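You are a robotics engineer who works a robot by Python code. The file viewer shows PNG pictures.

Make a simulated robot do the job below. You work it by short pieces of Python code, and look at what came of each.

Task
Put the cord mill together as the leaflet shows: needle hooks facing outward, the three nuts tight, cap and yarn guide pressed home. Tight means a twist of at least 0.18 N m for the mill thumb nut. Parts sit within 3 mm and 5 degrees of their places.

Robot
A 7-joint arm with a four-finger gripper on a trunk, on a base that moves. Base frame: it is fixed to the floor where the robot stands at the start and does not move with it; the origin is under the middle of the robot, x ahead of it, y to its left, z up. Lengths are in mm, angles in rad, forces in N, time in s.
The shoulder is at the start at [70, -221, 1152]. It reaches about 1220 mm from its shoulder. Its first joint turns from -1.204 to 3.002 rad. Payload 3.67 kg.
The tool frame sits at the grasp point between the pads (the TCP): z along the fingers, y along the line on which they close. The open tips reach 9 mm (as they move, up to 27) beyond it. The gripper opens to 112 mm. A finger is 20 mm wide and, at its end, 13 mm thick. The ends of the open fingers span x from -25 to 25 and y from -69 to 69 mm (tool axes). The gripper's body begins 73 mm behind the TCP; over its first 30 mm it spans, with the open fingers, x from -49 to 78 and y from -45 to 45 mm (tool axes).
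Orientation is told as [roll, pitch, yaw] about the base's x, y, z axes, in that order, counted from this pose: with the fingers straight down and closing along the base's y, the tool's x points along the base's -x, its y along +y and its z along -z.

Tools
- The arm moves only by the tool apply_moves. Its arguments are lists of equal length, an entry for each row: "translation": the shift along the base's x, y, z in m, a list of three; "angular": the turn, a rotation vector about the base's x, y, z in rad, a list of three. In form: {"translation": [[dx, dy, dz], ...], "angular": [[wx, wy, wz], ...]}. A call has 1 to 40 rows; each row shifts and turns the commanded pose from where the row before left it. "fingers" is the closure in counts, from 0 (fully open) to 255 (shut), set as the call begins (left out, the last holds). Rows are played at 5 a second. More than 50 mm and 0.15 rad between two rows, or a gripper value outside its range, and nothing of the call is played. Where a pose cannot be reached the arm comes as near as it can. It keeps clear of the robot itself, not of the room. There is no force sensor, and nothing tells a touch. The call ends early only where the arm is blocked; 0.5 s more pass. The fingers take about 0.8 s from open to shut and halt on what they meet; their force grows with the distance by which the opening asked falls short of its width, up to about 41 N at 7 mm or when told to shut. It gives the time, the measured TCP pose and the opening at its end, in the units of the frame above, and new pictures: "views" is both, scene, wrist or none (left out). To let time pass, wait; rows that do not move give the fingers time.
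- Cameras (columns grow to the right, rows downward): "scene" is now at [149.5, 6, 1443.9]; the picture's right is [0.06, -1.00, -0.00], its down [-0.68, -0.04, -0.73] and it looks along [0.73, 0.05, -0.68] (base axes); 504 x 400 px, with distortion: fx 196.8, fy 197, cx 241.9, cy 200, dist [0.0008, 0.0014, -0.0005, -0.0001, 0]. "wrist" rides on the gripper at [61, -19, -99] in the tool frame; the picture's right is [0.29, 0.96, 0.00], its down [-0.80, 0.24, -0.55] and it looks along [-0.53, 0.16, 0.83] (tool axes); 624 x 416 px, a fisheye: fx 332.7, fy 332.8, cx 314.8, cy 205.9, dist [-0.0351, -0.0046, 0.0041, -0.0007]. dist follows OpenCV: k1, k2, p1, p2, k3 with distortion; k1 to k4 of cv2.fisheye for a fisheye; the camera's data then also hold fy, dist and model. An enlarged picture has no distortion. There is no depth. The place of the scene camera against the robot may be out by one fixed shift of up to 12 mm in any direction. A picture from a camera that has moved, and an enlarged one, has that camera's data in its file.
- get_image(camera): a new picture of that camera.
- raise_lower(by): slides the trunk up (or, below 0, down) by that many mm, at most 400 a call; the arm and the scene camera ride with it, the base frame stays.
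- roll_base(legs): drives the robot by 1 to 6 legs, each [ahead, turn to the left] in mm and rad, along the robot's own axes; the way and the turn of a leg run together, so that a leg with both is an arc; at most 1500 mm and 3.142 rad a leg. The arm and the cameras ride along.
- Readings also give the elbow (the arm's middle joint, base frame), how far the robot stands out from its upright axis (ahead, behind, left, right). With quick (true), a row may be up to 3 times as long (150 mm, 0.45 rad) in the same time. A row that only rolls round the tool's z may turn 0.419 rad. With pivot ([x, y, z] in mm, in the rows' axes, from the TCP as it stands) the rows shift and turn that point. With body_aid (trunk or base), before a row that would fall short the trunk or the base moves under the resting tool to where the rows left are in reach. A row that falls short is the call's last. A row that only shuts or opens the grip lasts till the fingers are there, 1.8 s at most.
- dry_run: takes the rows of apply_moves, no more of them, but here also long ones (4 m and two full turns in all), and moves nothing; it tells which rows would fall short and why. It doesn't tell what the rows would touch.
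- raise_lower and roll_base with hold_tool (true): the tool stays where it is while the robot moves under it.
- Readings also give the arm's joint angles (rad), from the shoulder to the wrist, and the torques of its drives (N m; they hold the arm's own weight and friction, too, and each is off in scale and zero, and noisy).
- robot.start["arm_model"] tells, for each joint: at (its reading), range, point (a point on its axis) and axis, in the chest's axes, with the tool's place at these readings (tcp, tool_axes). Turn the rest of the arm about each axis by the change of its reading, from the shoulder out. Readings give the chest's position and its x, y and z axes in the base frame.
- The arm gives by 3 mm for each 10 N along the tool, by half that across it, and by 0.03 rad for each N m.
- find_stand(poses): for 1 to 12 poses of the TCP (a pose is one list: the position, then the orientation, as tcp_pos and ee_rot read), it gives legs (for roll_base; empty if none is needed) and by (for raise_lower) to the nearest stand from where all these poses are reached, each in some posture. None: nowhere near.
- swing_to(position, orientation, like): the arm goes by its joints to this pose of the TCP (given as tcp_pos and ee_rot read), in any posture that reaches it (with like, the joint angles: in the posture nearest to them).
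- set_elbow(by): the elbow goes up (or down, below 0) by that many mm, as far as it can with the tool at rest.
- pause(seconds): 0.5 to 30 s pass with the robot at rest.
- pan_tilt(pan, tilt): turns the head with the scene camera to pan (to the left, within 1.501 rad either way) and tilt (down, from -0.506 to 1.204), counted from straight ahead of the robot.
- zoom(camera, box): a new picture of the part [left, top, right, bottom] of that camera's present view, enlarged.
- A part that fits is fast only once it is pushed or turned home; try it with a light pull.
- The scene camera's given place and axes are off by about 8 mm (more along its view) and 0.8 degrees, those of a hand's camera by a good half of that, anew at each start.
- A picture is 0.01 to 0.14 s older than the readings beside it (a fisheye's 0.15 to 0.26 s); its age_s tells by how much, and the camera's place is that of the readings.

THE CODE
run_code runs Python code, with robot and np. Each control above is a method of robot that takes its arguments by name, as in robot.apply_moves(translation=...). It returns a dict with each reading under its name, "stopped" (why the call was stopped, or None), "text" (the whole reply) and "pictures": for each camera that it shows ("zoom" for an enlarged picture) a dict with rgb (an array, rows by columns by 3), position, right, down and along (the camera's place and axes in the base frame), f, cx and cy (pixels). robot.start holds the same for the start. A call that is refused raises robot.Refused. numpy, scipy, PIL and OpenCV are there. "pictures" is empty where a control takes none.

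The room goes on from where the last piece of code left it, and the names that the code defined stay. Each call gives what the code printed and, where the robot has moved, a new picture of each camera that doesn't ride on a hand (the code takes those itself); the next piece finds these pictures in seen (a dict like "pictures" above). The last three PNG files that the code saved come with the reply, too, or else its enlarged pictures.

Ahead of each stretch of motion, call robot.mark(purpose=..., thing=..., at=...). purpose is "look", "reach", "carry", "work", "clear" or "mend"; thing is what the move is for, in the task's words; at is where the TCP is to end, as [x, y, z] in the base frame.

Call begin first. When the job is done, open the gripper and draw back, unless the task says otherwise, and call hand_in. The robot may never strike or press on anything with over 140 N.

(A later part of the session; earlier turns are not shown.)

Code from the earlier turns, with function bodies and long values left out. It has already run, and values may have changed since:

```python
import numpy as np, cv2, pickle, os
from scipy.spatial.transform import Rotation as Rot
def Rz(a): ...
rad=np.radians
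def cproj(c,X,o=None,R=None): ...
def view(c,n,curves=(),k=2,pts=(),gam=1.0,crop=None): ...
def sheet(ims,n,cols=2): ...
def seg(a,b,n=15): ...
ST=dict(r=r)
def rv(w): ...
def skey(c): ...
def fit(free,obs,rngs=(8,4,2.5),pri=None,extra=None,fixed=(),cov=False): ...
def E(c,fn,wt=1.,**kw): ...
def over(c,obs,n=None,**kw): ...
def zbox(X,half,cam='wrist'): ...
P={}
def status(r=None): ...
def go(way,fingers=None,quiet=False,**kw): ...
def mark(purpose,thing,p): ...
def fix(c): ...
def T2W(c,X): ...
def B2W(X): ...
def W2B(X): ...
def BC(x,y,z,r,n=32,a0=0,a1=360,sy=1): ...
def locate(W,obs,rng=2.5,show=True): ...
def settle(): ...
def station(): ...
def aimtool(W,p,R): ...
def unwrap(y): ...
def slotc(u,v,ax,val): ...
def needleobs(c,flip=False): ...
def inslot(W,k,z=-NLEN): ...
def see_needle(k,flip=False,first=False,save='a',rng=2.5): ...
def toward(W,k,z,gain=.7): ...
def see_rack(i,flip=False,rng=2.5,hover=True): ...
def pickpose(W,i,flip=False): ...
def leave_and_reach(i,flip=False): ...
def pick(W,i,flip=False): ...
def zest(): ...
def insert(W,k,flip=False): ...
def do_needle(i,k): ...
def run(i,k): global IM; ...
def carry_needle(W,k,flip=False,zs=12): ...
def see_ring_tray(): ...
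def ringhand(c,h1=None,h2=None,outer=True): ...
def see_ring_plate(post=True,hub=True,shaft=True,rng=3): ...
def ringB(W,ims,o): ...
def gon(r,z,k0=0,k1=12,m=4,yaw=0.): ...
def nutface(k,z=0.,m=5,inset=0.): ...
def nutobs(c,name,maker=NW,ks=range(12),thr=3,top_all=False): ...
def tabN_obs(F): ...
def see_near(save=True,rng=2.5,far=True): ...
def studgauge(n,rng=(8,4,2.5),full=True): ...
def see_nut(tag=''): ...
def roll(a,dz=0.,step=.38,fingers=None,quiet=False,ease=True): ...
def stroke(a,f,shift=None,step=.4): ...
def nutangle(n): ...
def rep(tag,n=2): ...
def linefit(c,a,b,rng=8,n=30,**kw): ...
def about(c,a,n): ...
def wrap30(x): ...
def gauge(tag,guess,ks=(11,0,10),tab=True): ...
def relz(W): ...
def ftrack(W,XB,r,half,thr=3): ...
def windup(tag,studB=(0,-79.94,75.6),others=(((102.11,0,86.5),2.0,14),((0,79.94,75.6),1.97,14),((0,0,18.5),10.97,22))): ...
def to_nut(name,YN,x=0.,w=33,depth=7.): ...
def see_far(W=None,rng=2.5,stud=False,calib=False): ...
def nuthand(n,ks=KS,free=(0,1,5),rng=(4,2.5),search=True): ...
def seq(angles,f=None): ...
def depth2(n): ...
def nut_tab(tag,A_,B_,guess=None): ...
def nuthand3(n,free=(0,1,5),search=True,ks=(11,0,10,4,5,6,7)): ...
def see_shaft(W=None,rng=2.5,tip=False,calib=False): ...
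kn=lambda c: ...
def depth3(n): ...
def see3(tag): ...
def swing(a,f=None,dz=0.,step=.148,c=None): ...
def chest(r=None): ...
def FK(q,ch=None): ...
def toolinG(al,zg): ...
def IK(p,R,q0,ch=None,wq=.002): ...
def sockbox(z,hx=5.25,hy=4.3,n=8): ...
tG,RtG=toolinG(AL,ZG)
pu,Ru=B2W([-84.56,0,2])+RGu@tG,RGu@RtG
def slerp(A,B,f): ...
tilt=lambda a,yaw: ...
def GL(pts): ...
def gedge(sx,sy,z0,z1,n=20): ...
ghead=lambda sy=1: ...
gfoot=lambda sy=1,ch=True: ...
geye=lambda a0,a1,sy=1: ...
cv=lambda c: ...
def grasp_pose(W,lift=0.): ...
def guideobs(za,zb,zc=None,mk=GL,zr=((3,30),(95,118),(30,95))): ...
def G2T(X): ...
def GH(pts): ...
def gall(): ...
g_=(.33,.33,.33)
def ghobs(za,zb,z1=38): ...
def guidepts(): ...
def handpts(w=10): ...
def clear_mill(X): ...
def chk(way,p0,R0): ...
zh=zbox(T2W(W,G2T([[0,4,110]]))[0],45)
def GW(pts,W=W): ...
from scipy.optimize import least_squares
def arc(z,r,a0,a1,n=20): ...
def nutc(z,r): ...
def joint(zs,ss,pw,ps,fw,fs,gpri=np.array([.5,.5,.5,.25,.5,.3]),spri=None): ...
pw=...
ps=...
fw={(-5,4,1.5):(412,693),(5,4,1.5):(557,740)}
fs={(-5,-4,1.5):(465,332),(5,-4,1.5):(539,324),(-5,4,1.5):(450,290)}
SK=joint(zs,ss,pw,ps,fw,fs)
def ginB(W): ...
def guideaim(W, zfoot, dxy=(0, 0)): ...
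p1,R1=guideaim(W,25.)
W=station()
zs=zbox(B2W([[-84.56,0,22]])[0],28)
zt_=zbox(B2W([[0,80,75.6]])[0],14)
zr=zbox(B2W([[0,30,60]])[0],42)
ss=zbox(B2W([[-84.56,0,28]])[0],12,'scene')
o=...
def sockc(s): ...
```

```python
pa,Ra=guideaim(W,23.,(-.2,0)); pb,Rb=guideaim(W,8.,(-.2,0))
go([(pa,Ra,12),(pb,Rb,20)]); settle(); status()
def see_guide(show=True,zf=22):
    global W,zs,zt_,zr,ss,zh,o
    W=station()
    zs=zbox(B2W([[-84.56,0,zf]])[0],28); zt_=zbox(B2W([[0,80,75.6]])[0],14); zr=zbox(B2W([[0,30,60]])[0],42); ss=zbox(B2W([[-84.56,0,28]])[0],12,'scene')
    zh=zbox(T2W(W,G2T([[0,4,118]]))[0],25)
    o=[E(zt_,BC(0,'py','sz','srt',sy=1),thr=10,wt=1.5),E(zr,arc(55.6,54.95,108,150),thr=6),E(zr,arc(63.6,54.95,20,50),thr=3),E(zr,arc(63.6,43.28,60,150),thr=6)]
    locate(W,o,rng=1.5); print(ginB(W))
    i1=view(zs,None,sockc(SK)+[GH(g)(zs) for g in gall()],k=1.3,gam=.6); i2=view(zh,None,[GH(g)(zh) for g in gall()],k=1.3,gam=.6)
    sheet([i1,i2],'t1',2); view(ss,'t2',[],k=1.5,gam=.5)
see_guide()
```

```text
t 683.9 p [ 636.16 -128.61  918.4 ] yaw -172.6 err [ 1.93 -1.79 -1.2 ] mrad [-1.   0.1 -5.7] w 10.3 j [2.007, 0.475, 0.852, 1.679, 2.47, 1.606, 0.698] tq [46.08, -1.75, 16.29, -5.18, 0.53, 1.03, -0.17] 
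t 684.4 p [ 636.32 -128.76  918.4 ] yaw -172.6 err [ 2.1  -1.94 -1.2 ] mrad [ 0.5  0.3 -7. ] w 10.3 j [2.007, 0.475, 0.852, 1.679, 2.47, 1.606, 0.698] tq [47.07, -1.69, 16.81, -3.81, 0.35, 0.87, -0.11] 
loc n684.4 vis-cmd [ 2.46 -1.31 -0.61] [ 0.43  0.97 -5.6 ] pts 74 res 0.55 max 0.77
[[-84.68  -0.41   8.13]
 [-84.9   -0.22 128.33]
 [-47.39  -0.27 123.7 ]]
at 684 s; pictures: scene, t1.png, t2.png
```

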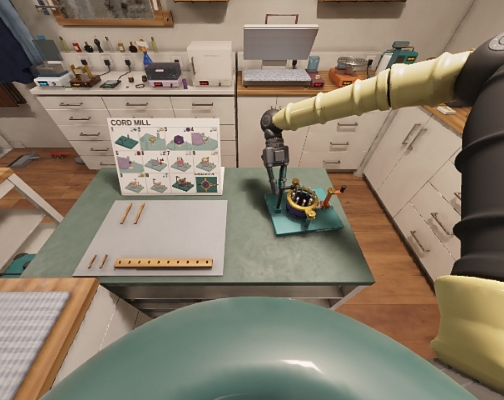

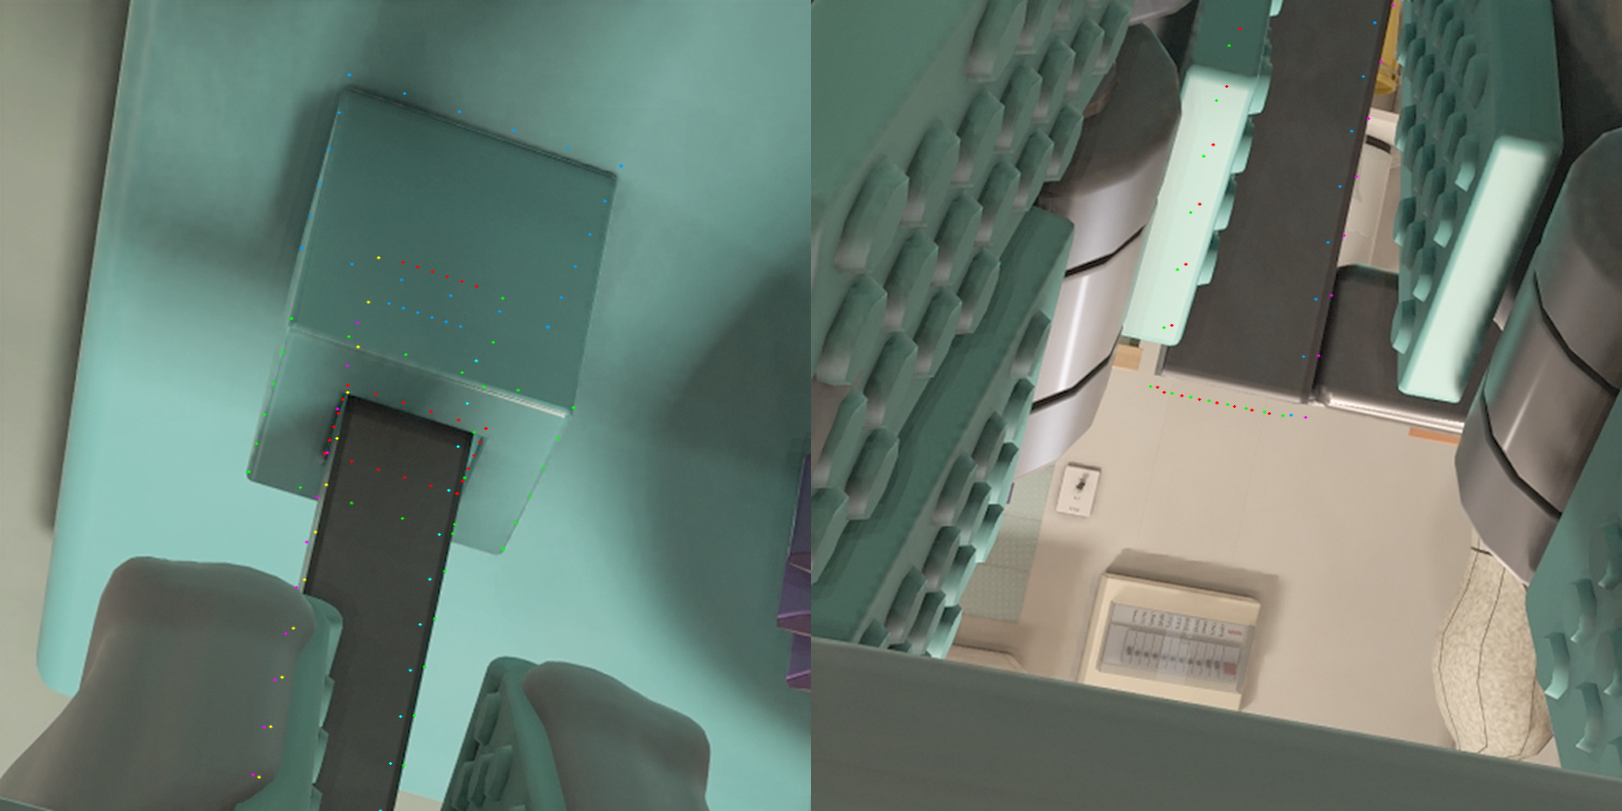

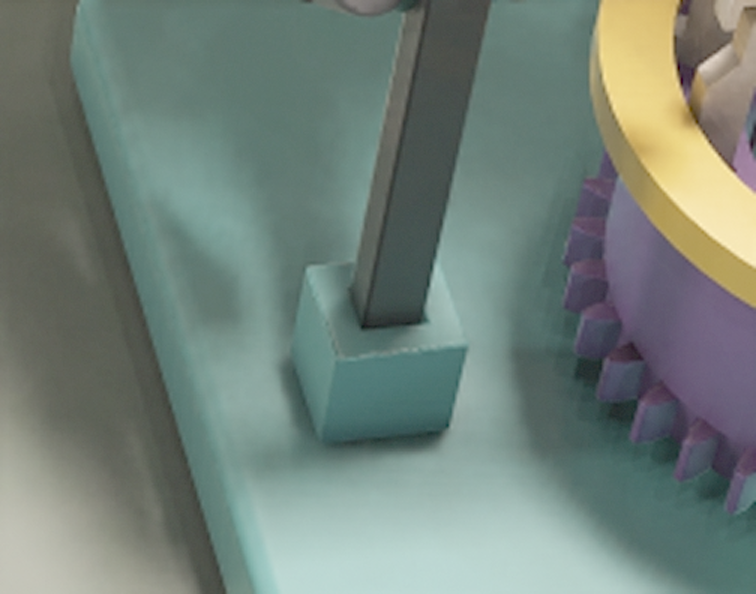

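```python
def refit_head(zh):
    oo=[E(zh,GH(ghead()),thr=8,w=g_,wt=1.5),E(zh,GH(gedge(1,1,98,107,8)),thr=3,w=g_,near=.2)]
    fit(['gh'],oo,rngs=(14,6,3),pri={'gh':(P['gh'].copy(),np.array([.5,.02,3,.02,.02,.02]))}); return oo
P['gh']=np.array([-.06,-.7,0.1,.12,-.15,0]); oo=refit_head(zh); print(P['gh'],ginB(W))
mark('work','yarn guide',pu)
p8=ST['cp'].copy(); R8=ST['cR'].copy()
go([(p8+[0,0,-11],R8,15)]); settle(); status()
see_guide(); oo=refit_head(zh); print(P['gh'],ginB(W))
```

```text
[-0.08 -0.7  -0.25  0.12 -0.15  0.  ] [[-84.67  -0.66   6.67]
 [-84.88  -0.35 126.87]
 [-47.38  -0.43 122.24]]
t 685.8 p [ 636.55 -130.58  912.4 ] yaw -172.4 err [ 2.32 -3.77  3.8 ] mrad [-1.2  7.1 -3.3] w 10.3 j [1.995, 0.471, 0.85, 1.672, 2.468, 1.606, 0.691] tq [38.96, -3.91, 13.96, -3.83, -0.3, -1.32, -0.01] 
t 686.3 p [ 636.55 -130.58  912.3 ] yaw -172.4 err [ 2.32 -3.77  3.7 ] mrad [-1.5  9.1 -2.3] w 10.3 j [1.995, 0.469, 0.85, 1.67, 2.468, 1.607, 0.691] tq [40.07, -5.49, 13.99, -2.99, -0.24, -1.13, 0.02] 
loc n686.3 vis-cmd [ 2.46 -1.82  3.09] [-1.45  9.49 -2.75] pts 76 res 0.52 max 0.80
[[-84.    -1.5   -0.32]
 [-84.3   -0.15 119.87]
 [-46.79  -0.16 115.27]]
[-0.07 -0.7  -0.23  0.12 -0.15  0.  ] [[-83.99  -1.5   -0.29]
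 [-84.3   -0.15 119.9 ]
 [-46.79  -0.16 115.3 ]]
at 686 s; pictures: scene, t1.png, t2.png
```

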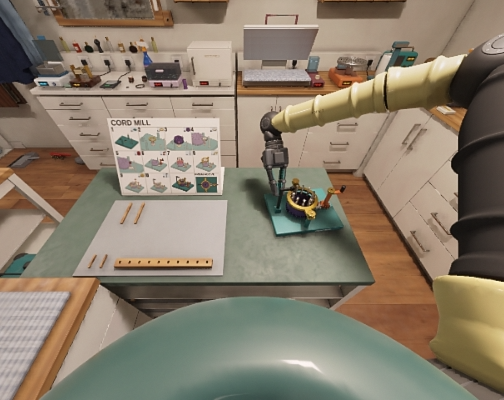

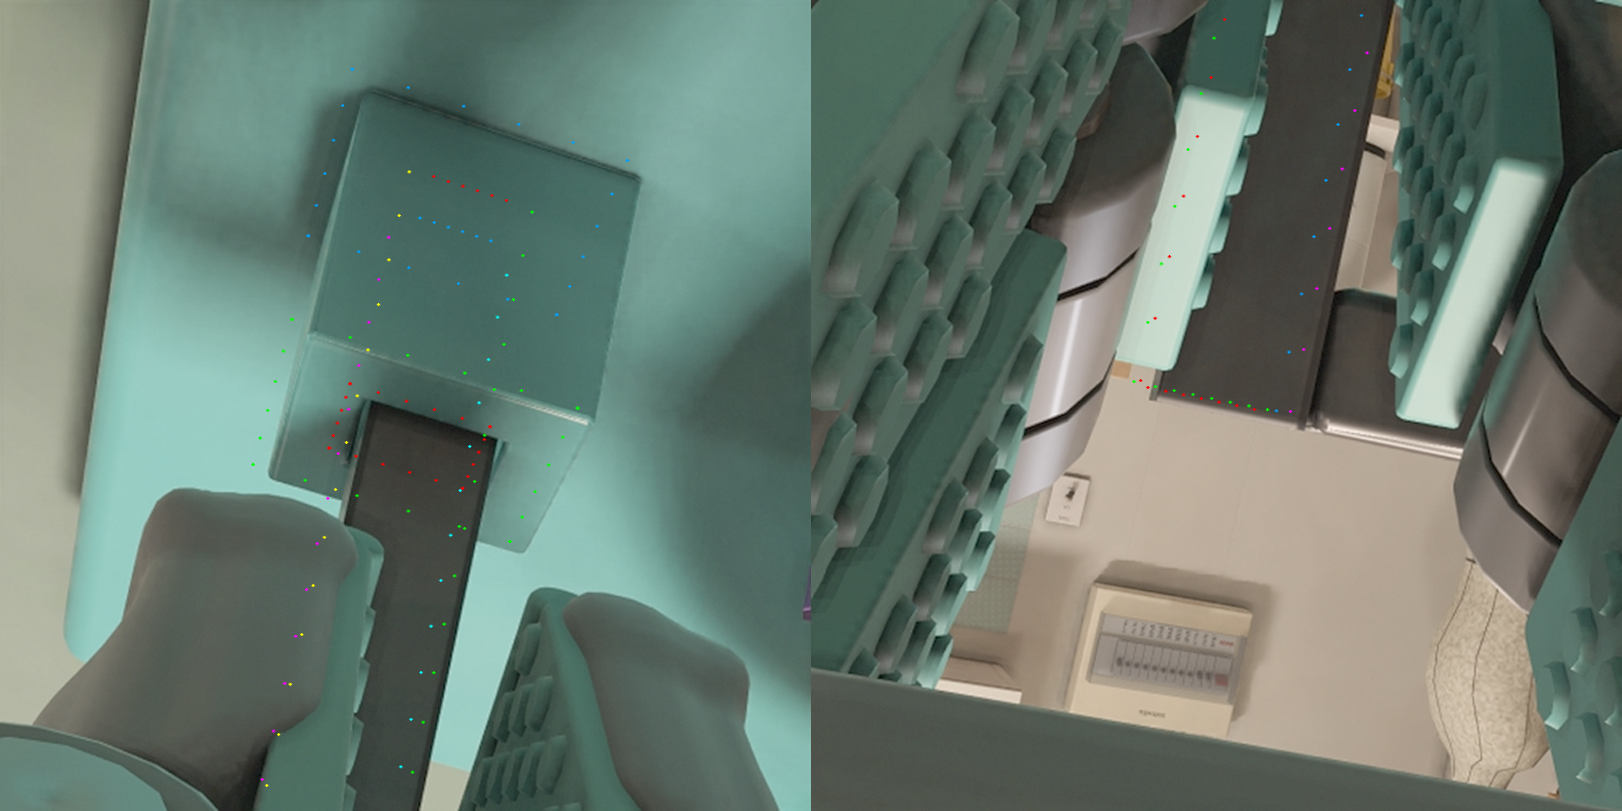

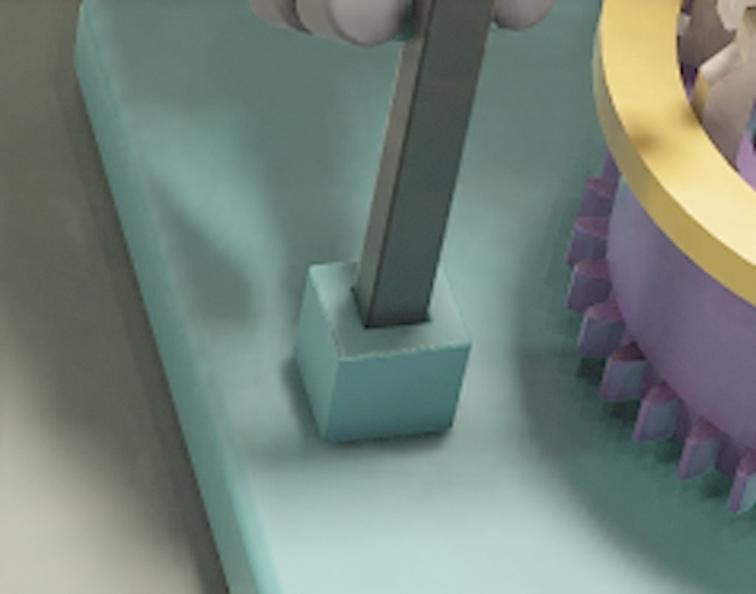

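```python
def see_guide(zf=22,take=True):
    global W,zs,zt_,zr,ss,zh,o,oo
    if take:
        W=station()
        zs=zbox(B2W([[-84.56,0,zf]])[0],28); zt_=zbox(B2W([[0,80,75.6]])[0],14); zr=zbox(B2W([[0,30,60]])[0],42); ss=zbox(B2W([[-84.56,0,28]])[0],12,'scene')
        zh=zbox(T2W(W,G2T([[0,4,118]]))[0],25)
    o=[E(zt_,BC(0,'py','sz','srt',sy=1),thr=10,wt=1.5),E(zr,arc(55.6,54.95,108,150),thr=6),E(zr,arc(63.6,54.95,20,50),thr=3),E(zr,arc(63.6,43.28,60,150),thr=6)]
    locate(W,o,rng=2.)
    for c in (zs,zh,zt_,zr): fix(c)
    oo=refit_head(zh); print('gh',P['gh'],'\n',ginB(W))
    i1=view(zs,None,sockc(SK)+[GH(g)(zs) for g in gall()],k=1.3,gam=.6); i2=view(zh,None,[GH(g)(zh) for g in gall()],k=1.3,gam=.6)
    sheet([i1,i2],'t1',2)
see_guide(take=False)
def headshot(n):
    c=zbox(B2W([[-65,0,110]])[0],16,'scene'); view(c,n,[],k=1.5,gam=.6); return c
hs0=headshot('t2')
```

```text
loc n686.3 vis-cmd [ 2.46 -1.82  3.09] [-1.45  9.49 -2.75] pts 76 res 0.52 max 0.80
gh [-0.07 -0.7  -0.23  0.12 -0.15  0.  ] 
 [[-84.    -1.5   -0.29]
 [-84.3   -0.15 119.9 ]
 [-46.79  -0.16 115.3 ]]
at 686 s; pictures: t1.png, t2.png
```

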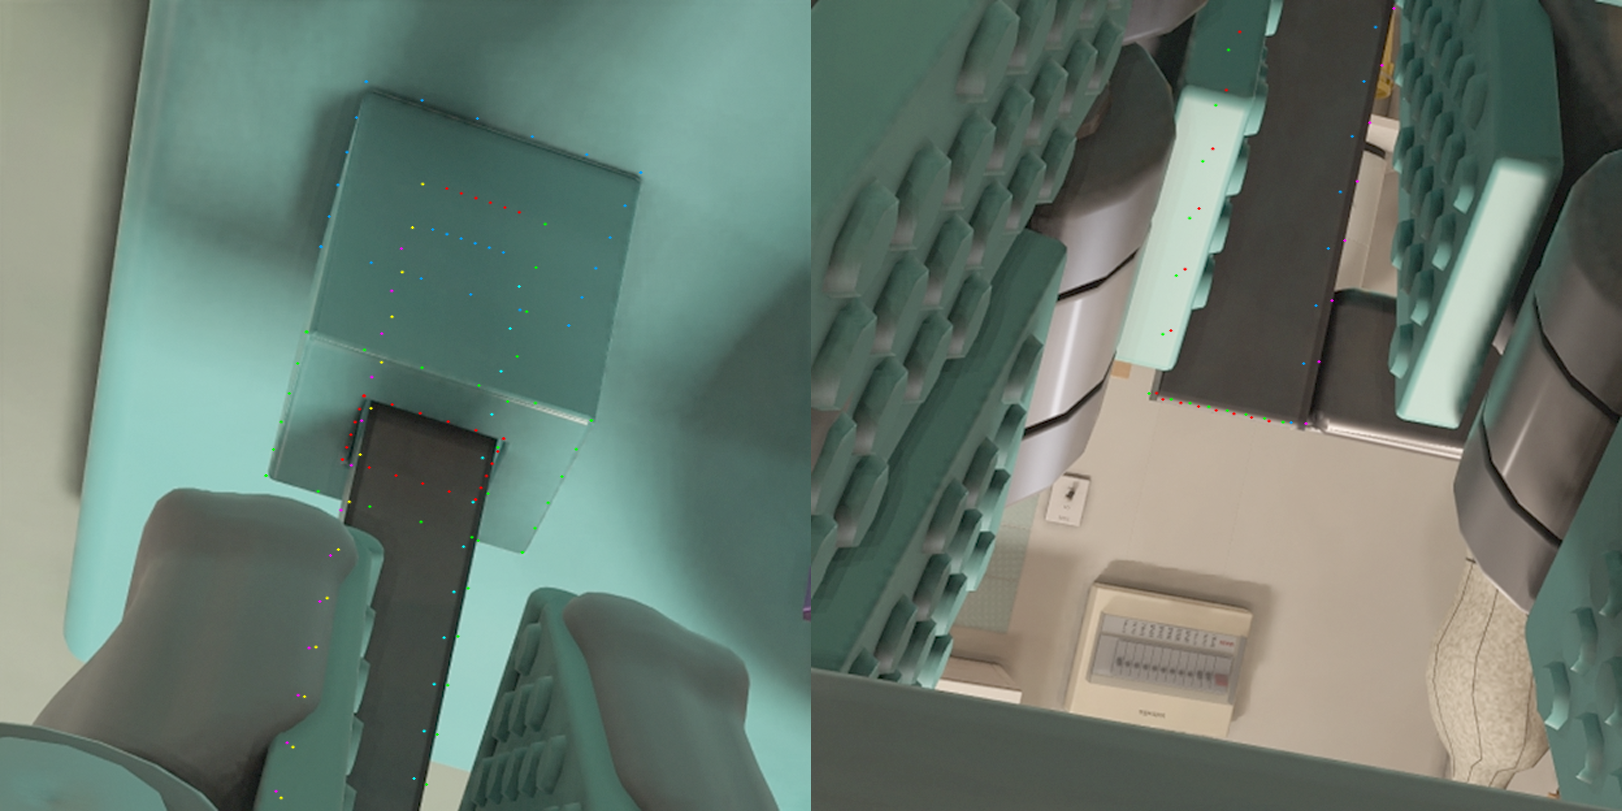

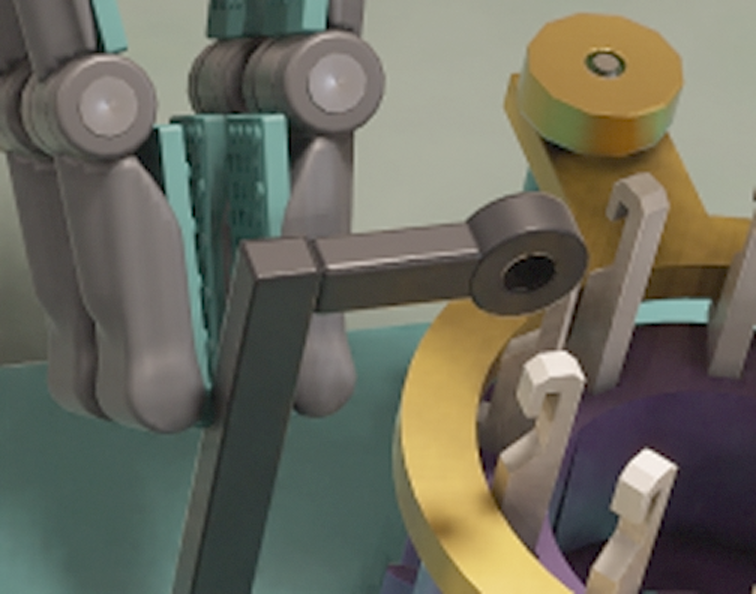

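```python
go([(p8+[0,0.6,-14.5],R8,10)]); settle(); status()
see_guide()
hs1=headshot('t2')
```

```text
t 687.2 p [ 636.57 -130.49  912.  ] yaw -172.1 err [ 2.35 -4.27  6.9 ] mrad [-4.3 18.8  3. ] w 10.3 j [1.991, 0.466, 0.848, 1.663, 2.471, 1.616, 0.686] tq [35.52, -5.86, 12.03, -3.12, -1.04, -2.47, 0.04] 
t 687.7 p [ 636.57 -130.49  912.  ] yaw -172.1 err [ 2.35 -4.27  6.9 ] mrad [-4.3 18.8  3. ] w 10.3 j [1.991, 0.466, 0.848, 1.663, 2.471, 1.616, 0.686] tq [34.69, -5.61, 10.61, -3.51, -1.02, -2.47, 0.04] 
loc n687.7 vis-cmd [ 2.44 -2.25  6.28] [-3.2  18.97  2.91] pts 73 res 0.47 max 0.74
gh [-0.08 -0.7  -0.18  0.12 -0.15  0.  ] 
 [[-83.93  -2.34  -0.2 ]
 [-84.3    0.16 119.98]
 [-46.79   0.32 115.39]]
at 688 s; pictures: scene, t1.png, t2.png
```

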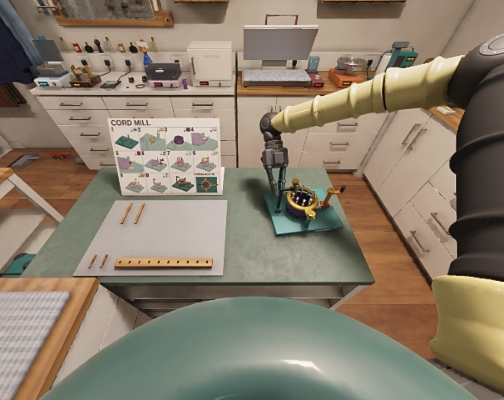

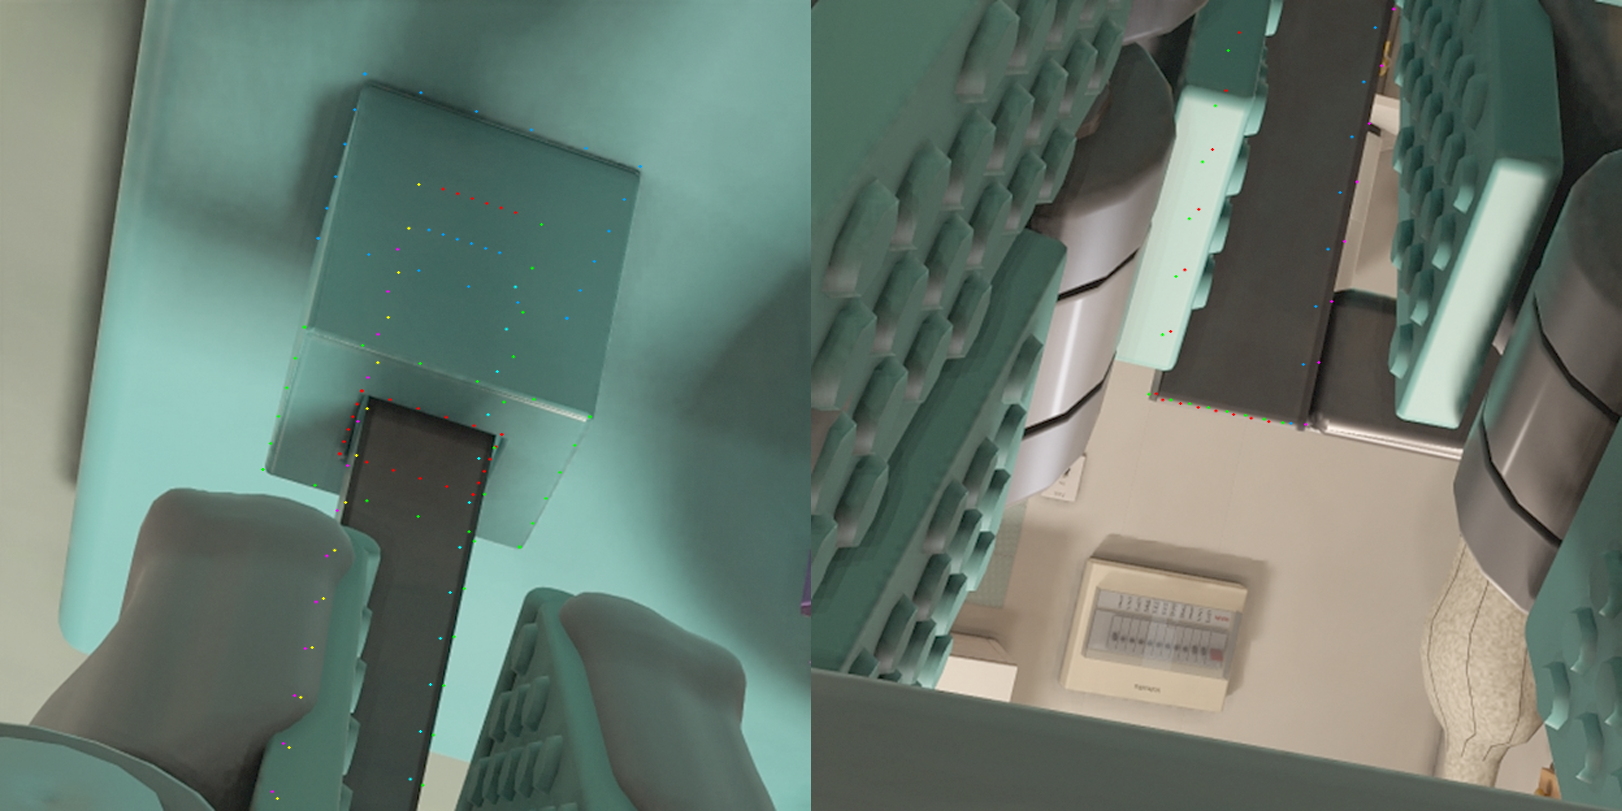

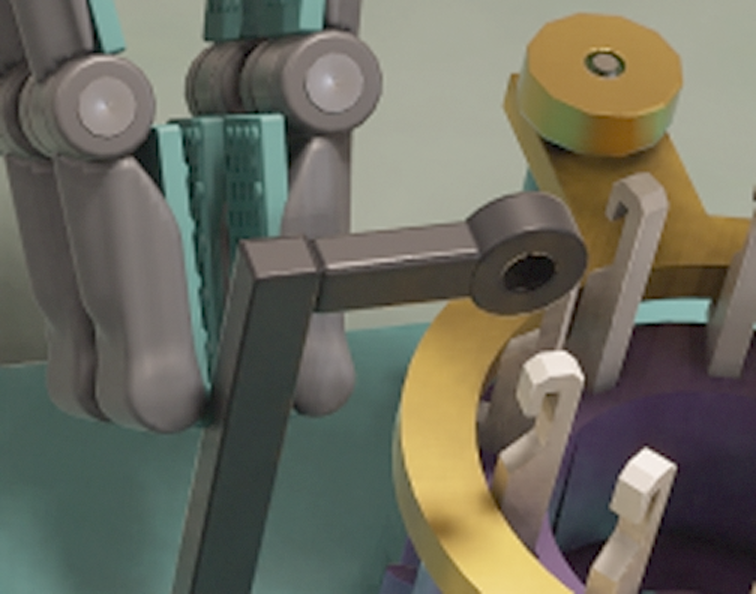

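```python
go([(p8+[0,0,-4.8],R8,12)]); settle(); status()
see_guide()
hs2=headshot('t2')
import cv2
def shift(a,b,box):
    x0,y0,x1,y1=box; A=cv2.cvtColor(a['rgb'],cv2.COLOR_RGB2GRAY).astype(np.float32); B_=cv2.cvtColor(b['rgb'],cv2.COLOR_RGB2GRAY).astype(np.float32)
    M=np.eye(2,3,dtype=np.float32); M[:,2]=[x0,y0]
    _,M=cv2.findTransformECC(A[y0:y1,x0:x1],B_,M,cv2.MOTION_TRANSLATION,(3,100,1e-6),None,3); return M[:,2]-[x0,y0]
for nm,b in (('eye',(305,135,385,200)),('nut',(335,5,460,95)),('needle',(400,290,460,360))):
    print(nm,shift(hs0,hs1,b),shift(hs0,hs2,b))
print('mm/px',np.linalg.norm(B2W([[-65,0,110]])[0]-hs0['o'])/hs0['f'])
```

```text
t 689.2 p [ 636.33 -130.63  912.6 ] yaw -172.3 err [ 2.1  -3.81 -2.2 ] mrad [-0.3  0.2 -0.3] w 10.3 j [2.0, 0.473, 0.848, 1.679, 2.463, 1.6, 0.693] tq [48.93, -2.5, 18.06, -2.84, 1.49, 1.54, 0.17] 
t 689.7 p [ 636.33 -130.63  912.6 ] yaw -172.3 err [ 2.1  -3.81 -2.2 ] mrad [ 1.2  0.4 -1.7] w 10.3 j [2.0, 0.473, 0.848, 1.679, 2.463, 1.599, 0.693] tq [47.65, -3.89, 18.12, -3.04, 1.52, 1.56, -0.11] 
loc n689.7 vis-cmd [ 2.27 -1.86 -2.84] [ 0.12 -0.01 -0.41] pts 75 res 0.53 max 0.79
gh [-0.04 -0.7  -0.19  0.12 -0.15  0.  ] 
 [[-83.9   -0.83  -0.32]
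 [-84.16  -0.64 119.88]
 [-46.65  -0.52 115.26]]
eye [-0.38 -0.27] [1.74 1.56]
nut [-0.36  0.02] [ 1.31 -0.08]
needle [-0.38 -0.3 ] [1.38 0.68]
mm/px 0.2265945386201301
at 690 s; pictures: scene, t1.png, t2.png
```

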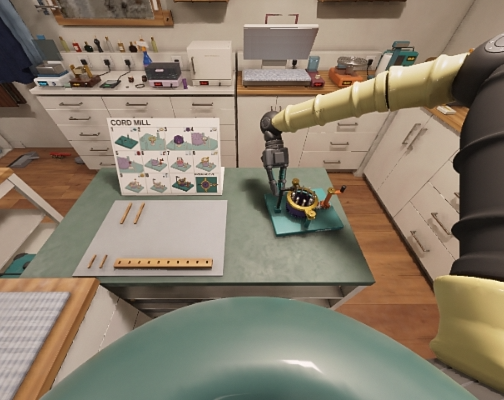

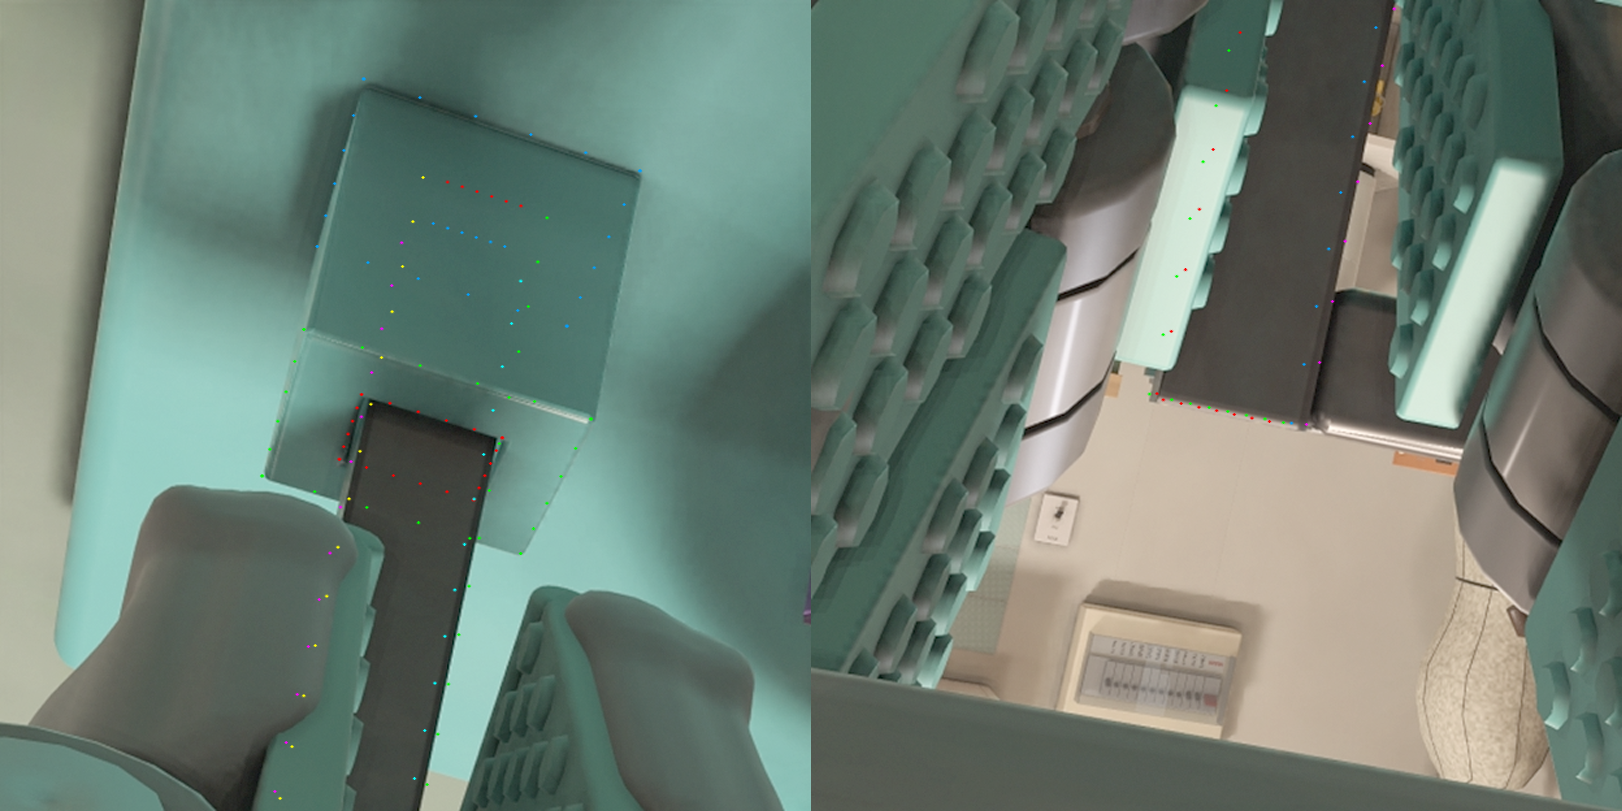

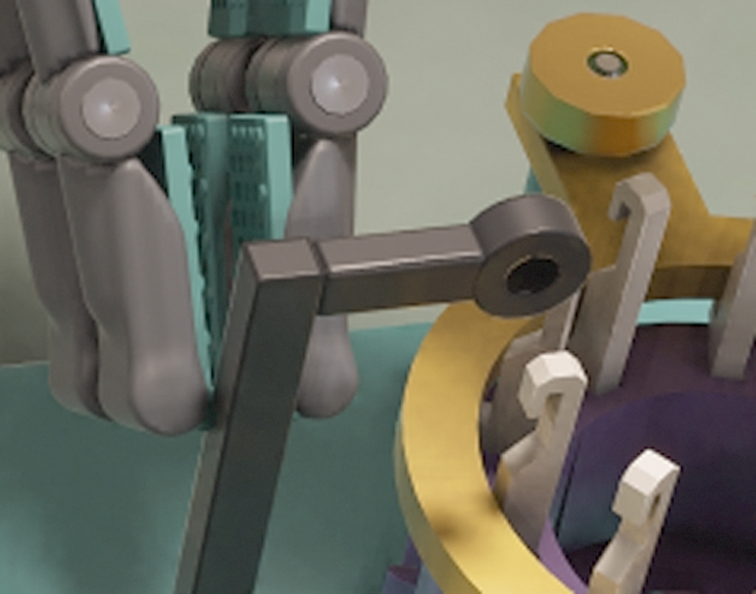

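```python
q=np.array(ST['r']['joints'] if 'joints' in ST['r'] else [2.0,0.473,0.848,1.679,2.463,1.599,0.693])
print([k for k in ST['r'].keys()])
out=FK(q); print([np.shape(x) for x in out]); print(out[0])
def Jac(q,pt):
    p0,R0=FK(q)[:2]; J=np.zeros((6,7))
    for i in range(7):
        d=np.zeros(7); d[i]=1e-5; p1,R1=FK(q+d)[:2]
        J[:3,i]=((p1+R1@pt)-(p0+R0@pt))/1e-5/1e3; J[3:,i]=Rot.from_matrix(R1@R0.T).as_rotvec()/1e-5
    return J
J=Jac(q,G2T([[0,0,85]])[0]); print(np.round(J,3))
t0=np.mean([[46.14,-2.15,15.97,-4.69,0.2,0.94,-0.04],[45.93,-1.8,18.11,-4.99,0.5,0.98,0.0],[46.08,-1.75,16.29,-5.18,0.53,1.03,-0.17],[47.07,-1.69,16.81,-3.81,0.35,0.87,-0.11]],0)
sg=np.array([1.5,1.2,1.2,1,.2,.2,.15])
for nm,t in (('push1',[39.5,-4.7,14,-3.4,-.27,-1.22,0]),('push2',[35.1,-5.7,11.3,-3.3,-1.03,-2.47,.04]),('pull',[48.3,-3.2,18.1,-2.94,1.5,1.55,.03])):
    A=np.vstack([J.T/sg[:,None],np.c_[np.zeros((3,3)),np.eye(3)/.3]]); b=np.r_[(np.array(t)-t0)/sg,0,0,0]
    print(nm,np.linalg.lstsq(A,b,rcond=None)[0])
```

```text
['stopped', 'text', 'time_s', 'tcp_pos', 'ee_rot', 'grip_width', 'joint angles', 'joint torques', 'elbow', 'trunk travel left (down, up)', 'robot x, y, heading', 'stands out', 'chest position', 'chest axes', 'head pan, tilt', 'pictures']
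[(3,), (3, 3), (7, 3)]
[ 635.89 -128.66  911.19]
[[ 0.22  0.08  0.07 -0.48 -0.13 -0.11 -0.  ]
 [-0.   -0.39  0.37  0.06  0.17 -0.17  0.02]
 [ 0.53  0.04  0.31 -0.06  0.12  0.14 -0.  ]
 [-0.    0.42  0.81 -0.04  0.5  -0.57 -0.67]
 [-1.   -0.   -0.46  0.59  0.71  0.7  -0.09]
 [-0.   -0.91  0.37  0.81 -0.5   0.43 -0.74]]
push1 [ -1.01   3.81 -12.18  -0.05   0.04   0.06]
push2 [ -0.78   4.66 -20.21  -0.08   0.1    0.04]
pull [-3.45  1.82  3.76 -0.08 -0.05  0.02]
at 690 s; pictures: none, as the robot has not moved
```

```python
go([(p8+[1.0,-1.6,-3.7],R8,8)]); settle(); status()
def wrench(n=1):
    t=np.array(ST['r']['joint torques']); 
    A=np.vstack([J.T/sg[:,None],np.c_[np.zeros((3,3)),np.eye(3)/.3]]); b=np.r_[(t-t0)/sg,0,0,0]
    return np.linalg.lstsq(A,b,rcond=None)[0]
print('wrench',wrench())
see_guide()
hs3=headshot('t2')
for nm,b in (('eye',(305,135,385,200)),('nut',(335,5,460,95)),('needle',(400,290,460,360))):
    print(nm,shift(hs2,hs3,b))
```

```text
t 690.7 p [ 637.88 -128.77  915.1 ] yaw -172.4 err [ 2.65 -0.36 -0.8 ] mrad [ 0.9  2.4 -3.7] w 10.3 j [2.004, 0.475, 0.85, 1.676, 2.468, 1.606, 0.693] tq [47.26, -1.65, 16.22, -5.2, 0.22, 1.1, -0.1] 
t 691.2 p [ 638.07 -128.82  915.  ] yaw -172.3 err [ 2.84 -0.41 -0.9 ] mrad [-0.1  4.3 -2. ] w 10.3 j [2.004, 0.475, 0.85, 1.676, 2.468, 1.606, 0.693] tq [45.85, -2.44, 15.52, -4.18, 0.43, 0.94, 0.0] 
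wrench [-1.22 -0.01 -1.23 -0.06  0.02 -0.04]
loc n691.2 vis-cmd [ 1.96 -0.43 -0.29] [ 0.03  3.86 -2.56] pts 75 res 0.56 max 0.96
gh [-0.05 -0.7  -0.18  0.12 -0.15  0.  ] 
 [[-83.75  -0.52   3.47]
 [-83.97   0.14 123.67]
 [-46.46   0.16 119.04]]
eye [  5.   -13.84]
nut [0.23 0.12]
needle [ 0.2  -0.25]
at 691 s; pictures: scene, t1.png, t2.png
```

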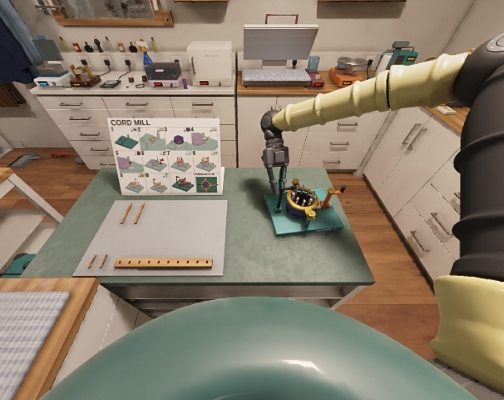

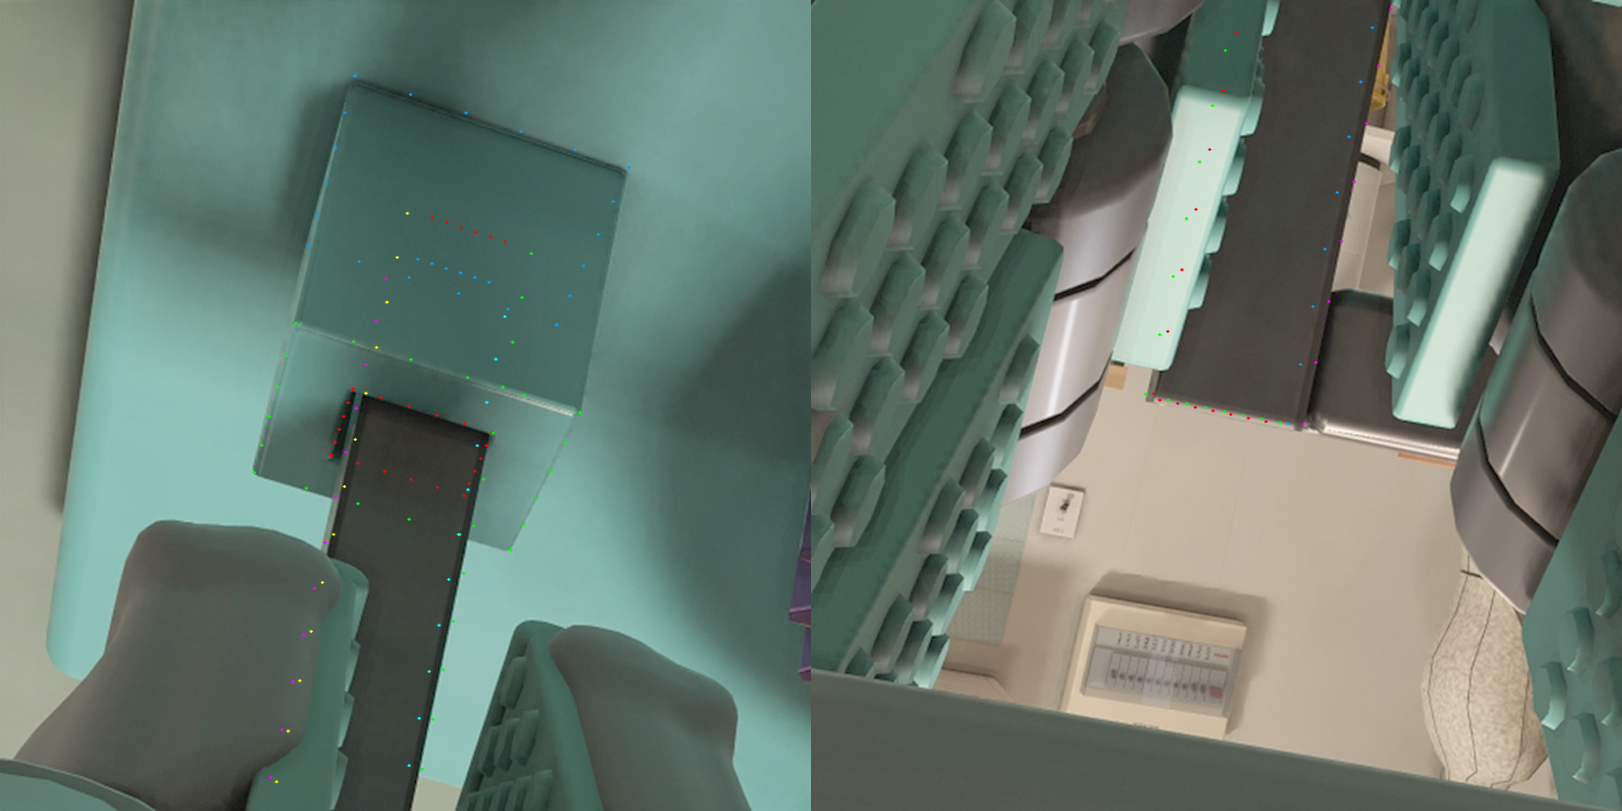

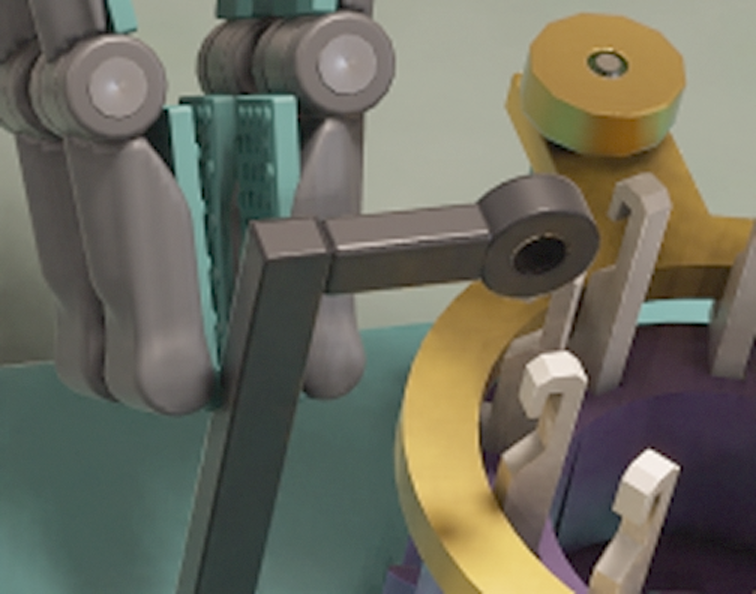

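```python
mark('mend','yarn guide',pu)
p9=ST['cp'].copy()+[0,0.5,-3.47]     # free foot at z=0
go([(p9+[0,0,-1.0],R8,8)]); settle(); status(); print('wrench',wrench())
see_guide()
hs4=headshot('t2')
for nm,b in (('eye',(305,135,385,200)),('nut',(335,5,460,95))):
    try: print(nm,shift(hs2,hs4,b))
    except Exception as e: print(e)
```

```text
t 692.4 p [ 636.61 -128.84  911.7 ] yaw -172.5 err [ 1.38 -0.92  0.27] mrad [-1.4  3.1 -4.7] w 10.3 j [1.998, 0.473, 0.848, 1.674, 2.466, 1.602, 0.691] tq [44.39, -1.75, 14.45, -5.02, -0.29, 0.43, -0.03] 
t 692.9 p [ 636.61 -128.84  911.7 ] yaw -172.5 err [ 1.38 -0.92  0.27] mrad [-1.4  3.1 -4.7] w 10.3 j [1.998, 0.473, 0.848, 1.674, 2.466, 1.602, 0.691] tq [45.28, -1.34, 14.95, -4.77, -0.32, 0.74, -0.13] 
wrench [ 0.55 -1.68 -3.    0.01 -0.01  0.  ]
loc n692.9 vis-cmd [ 1.61 -0.77  0.42] [ 0.07  4.26 -4.4 ] pts 74 res 0.55 max 0.96
gh [-0.04 -0.7  -0.18  0.12 -0.15  0.  ] 
 [[-84.03  -0.88  -0.28]
 [-84.23  -0.18 119.92]
 [-46.72  -0.23 115.29]]
eye [ 0.5  -0.79]
nut [-0.05  0.11]
at 693 s; pictures: scene, t1.png, t2.png
```

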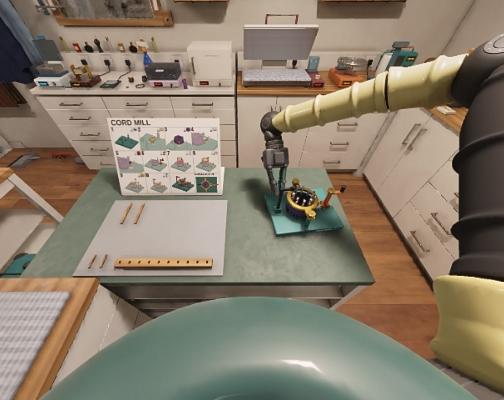

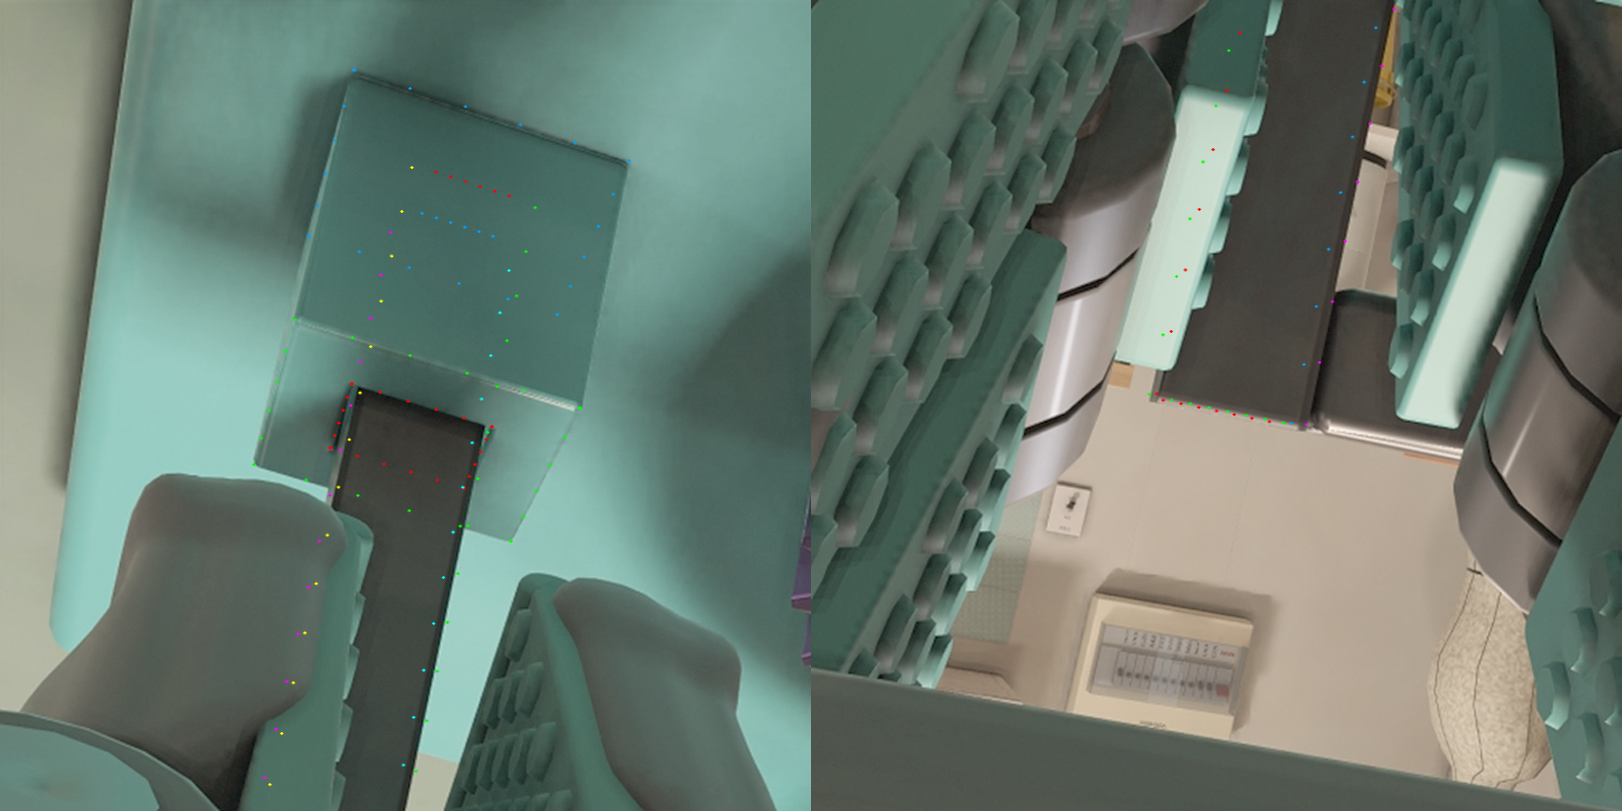

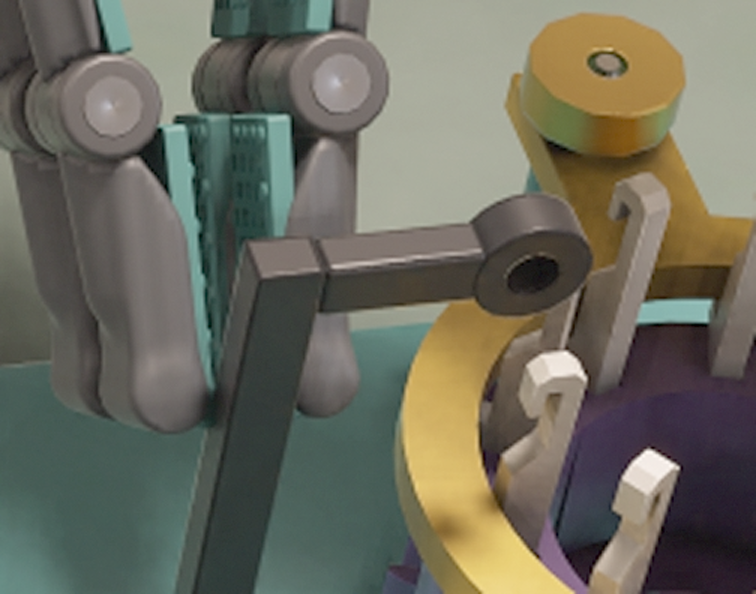

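```python
mark('work','yarn guide',pu)
pn=p9+[0,0.3,-.1]
go([(pn+[0,-2.0,-12.5],rv(np.array([3,-28,-8])*1e-3)@R8,14)]); settle(); status(); print('wrench',wrench())
see_guide()
hs5=headshot('t2')
for nm,b in (('eye',(305,135,385,200)),('nut',(335,5,460,95))):
    try: print(nm,shift(hs4,hs5,b))
    except Exception as e: print(e)
```

```text
t 694.6 p [ 637.37 -129.46  907.9 ] yaw -172.8 err [2.15 0.15 8.07] mrad [-6.  26.9  1.3] w 10.3 j [1.993, 0.471, 0.845, 1.67, 2.463, 1.597, 0.693] tq [32.0, -1.06, 5.33, -4.44, -3.55, -3.17, -0.1] 
t 695.1 p [ 637.37 -129.46  907.9 ] yaw -172.8 err [2.15 0.15 8.07] mrad [-6.  26.9  1.3] w 10.3 j [1.995, 0.471, 0.845, 1.67, 2.463, 1.597, 0.693] tq [31.26, -2.1, 6.27, -4.28, -3.6, -3.19, 0.06] 
wrench [  2.25  -1.68 -29.67  -0.08   0.03  -0.14]
loc n695.1 vis-cmd [2.08 0.84 9.44] [-6.08 27.32  0.65] pts 74 res 0.48 max 1.01
gh [-0.04 -0.7  -0.18  0.12 -0.15  0.  ] 
 [[-83.63  -0.03  -3.01]
 [-84.3    0.14 117.19]
 [-46.77  -0.   112.69]]
eye [-0.03 -0.5 ]
nut [-0.3   0.36]
at 695 s; pictures: scene, t1.png, t2.png
```

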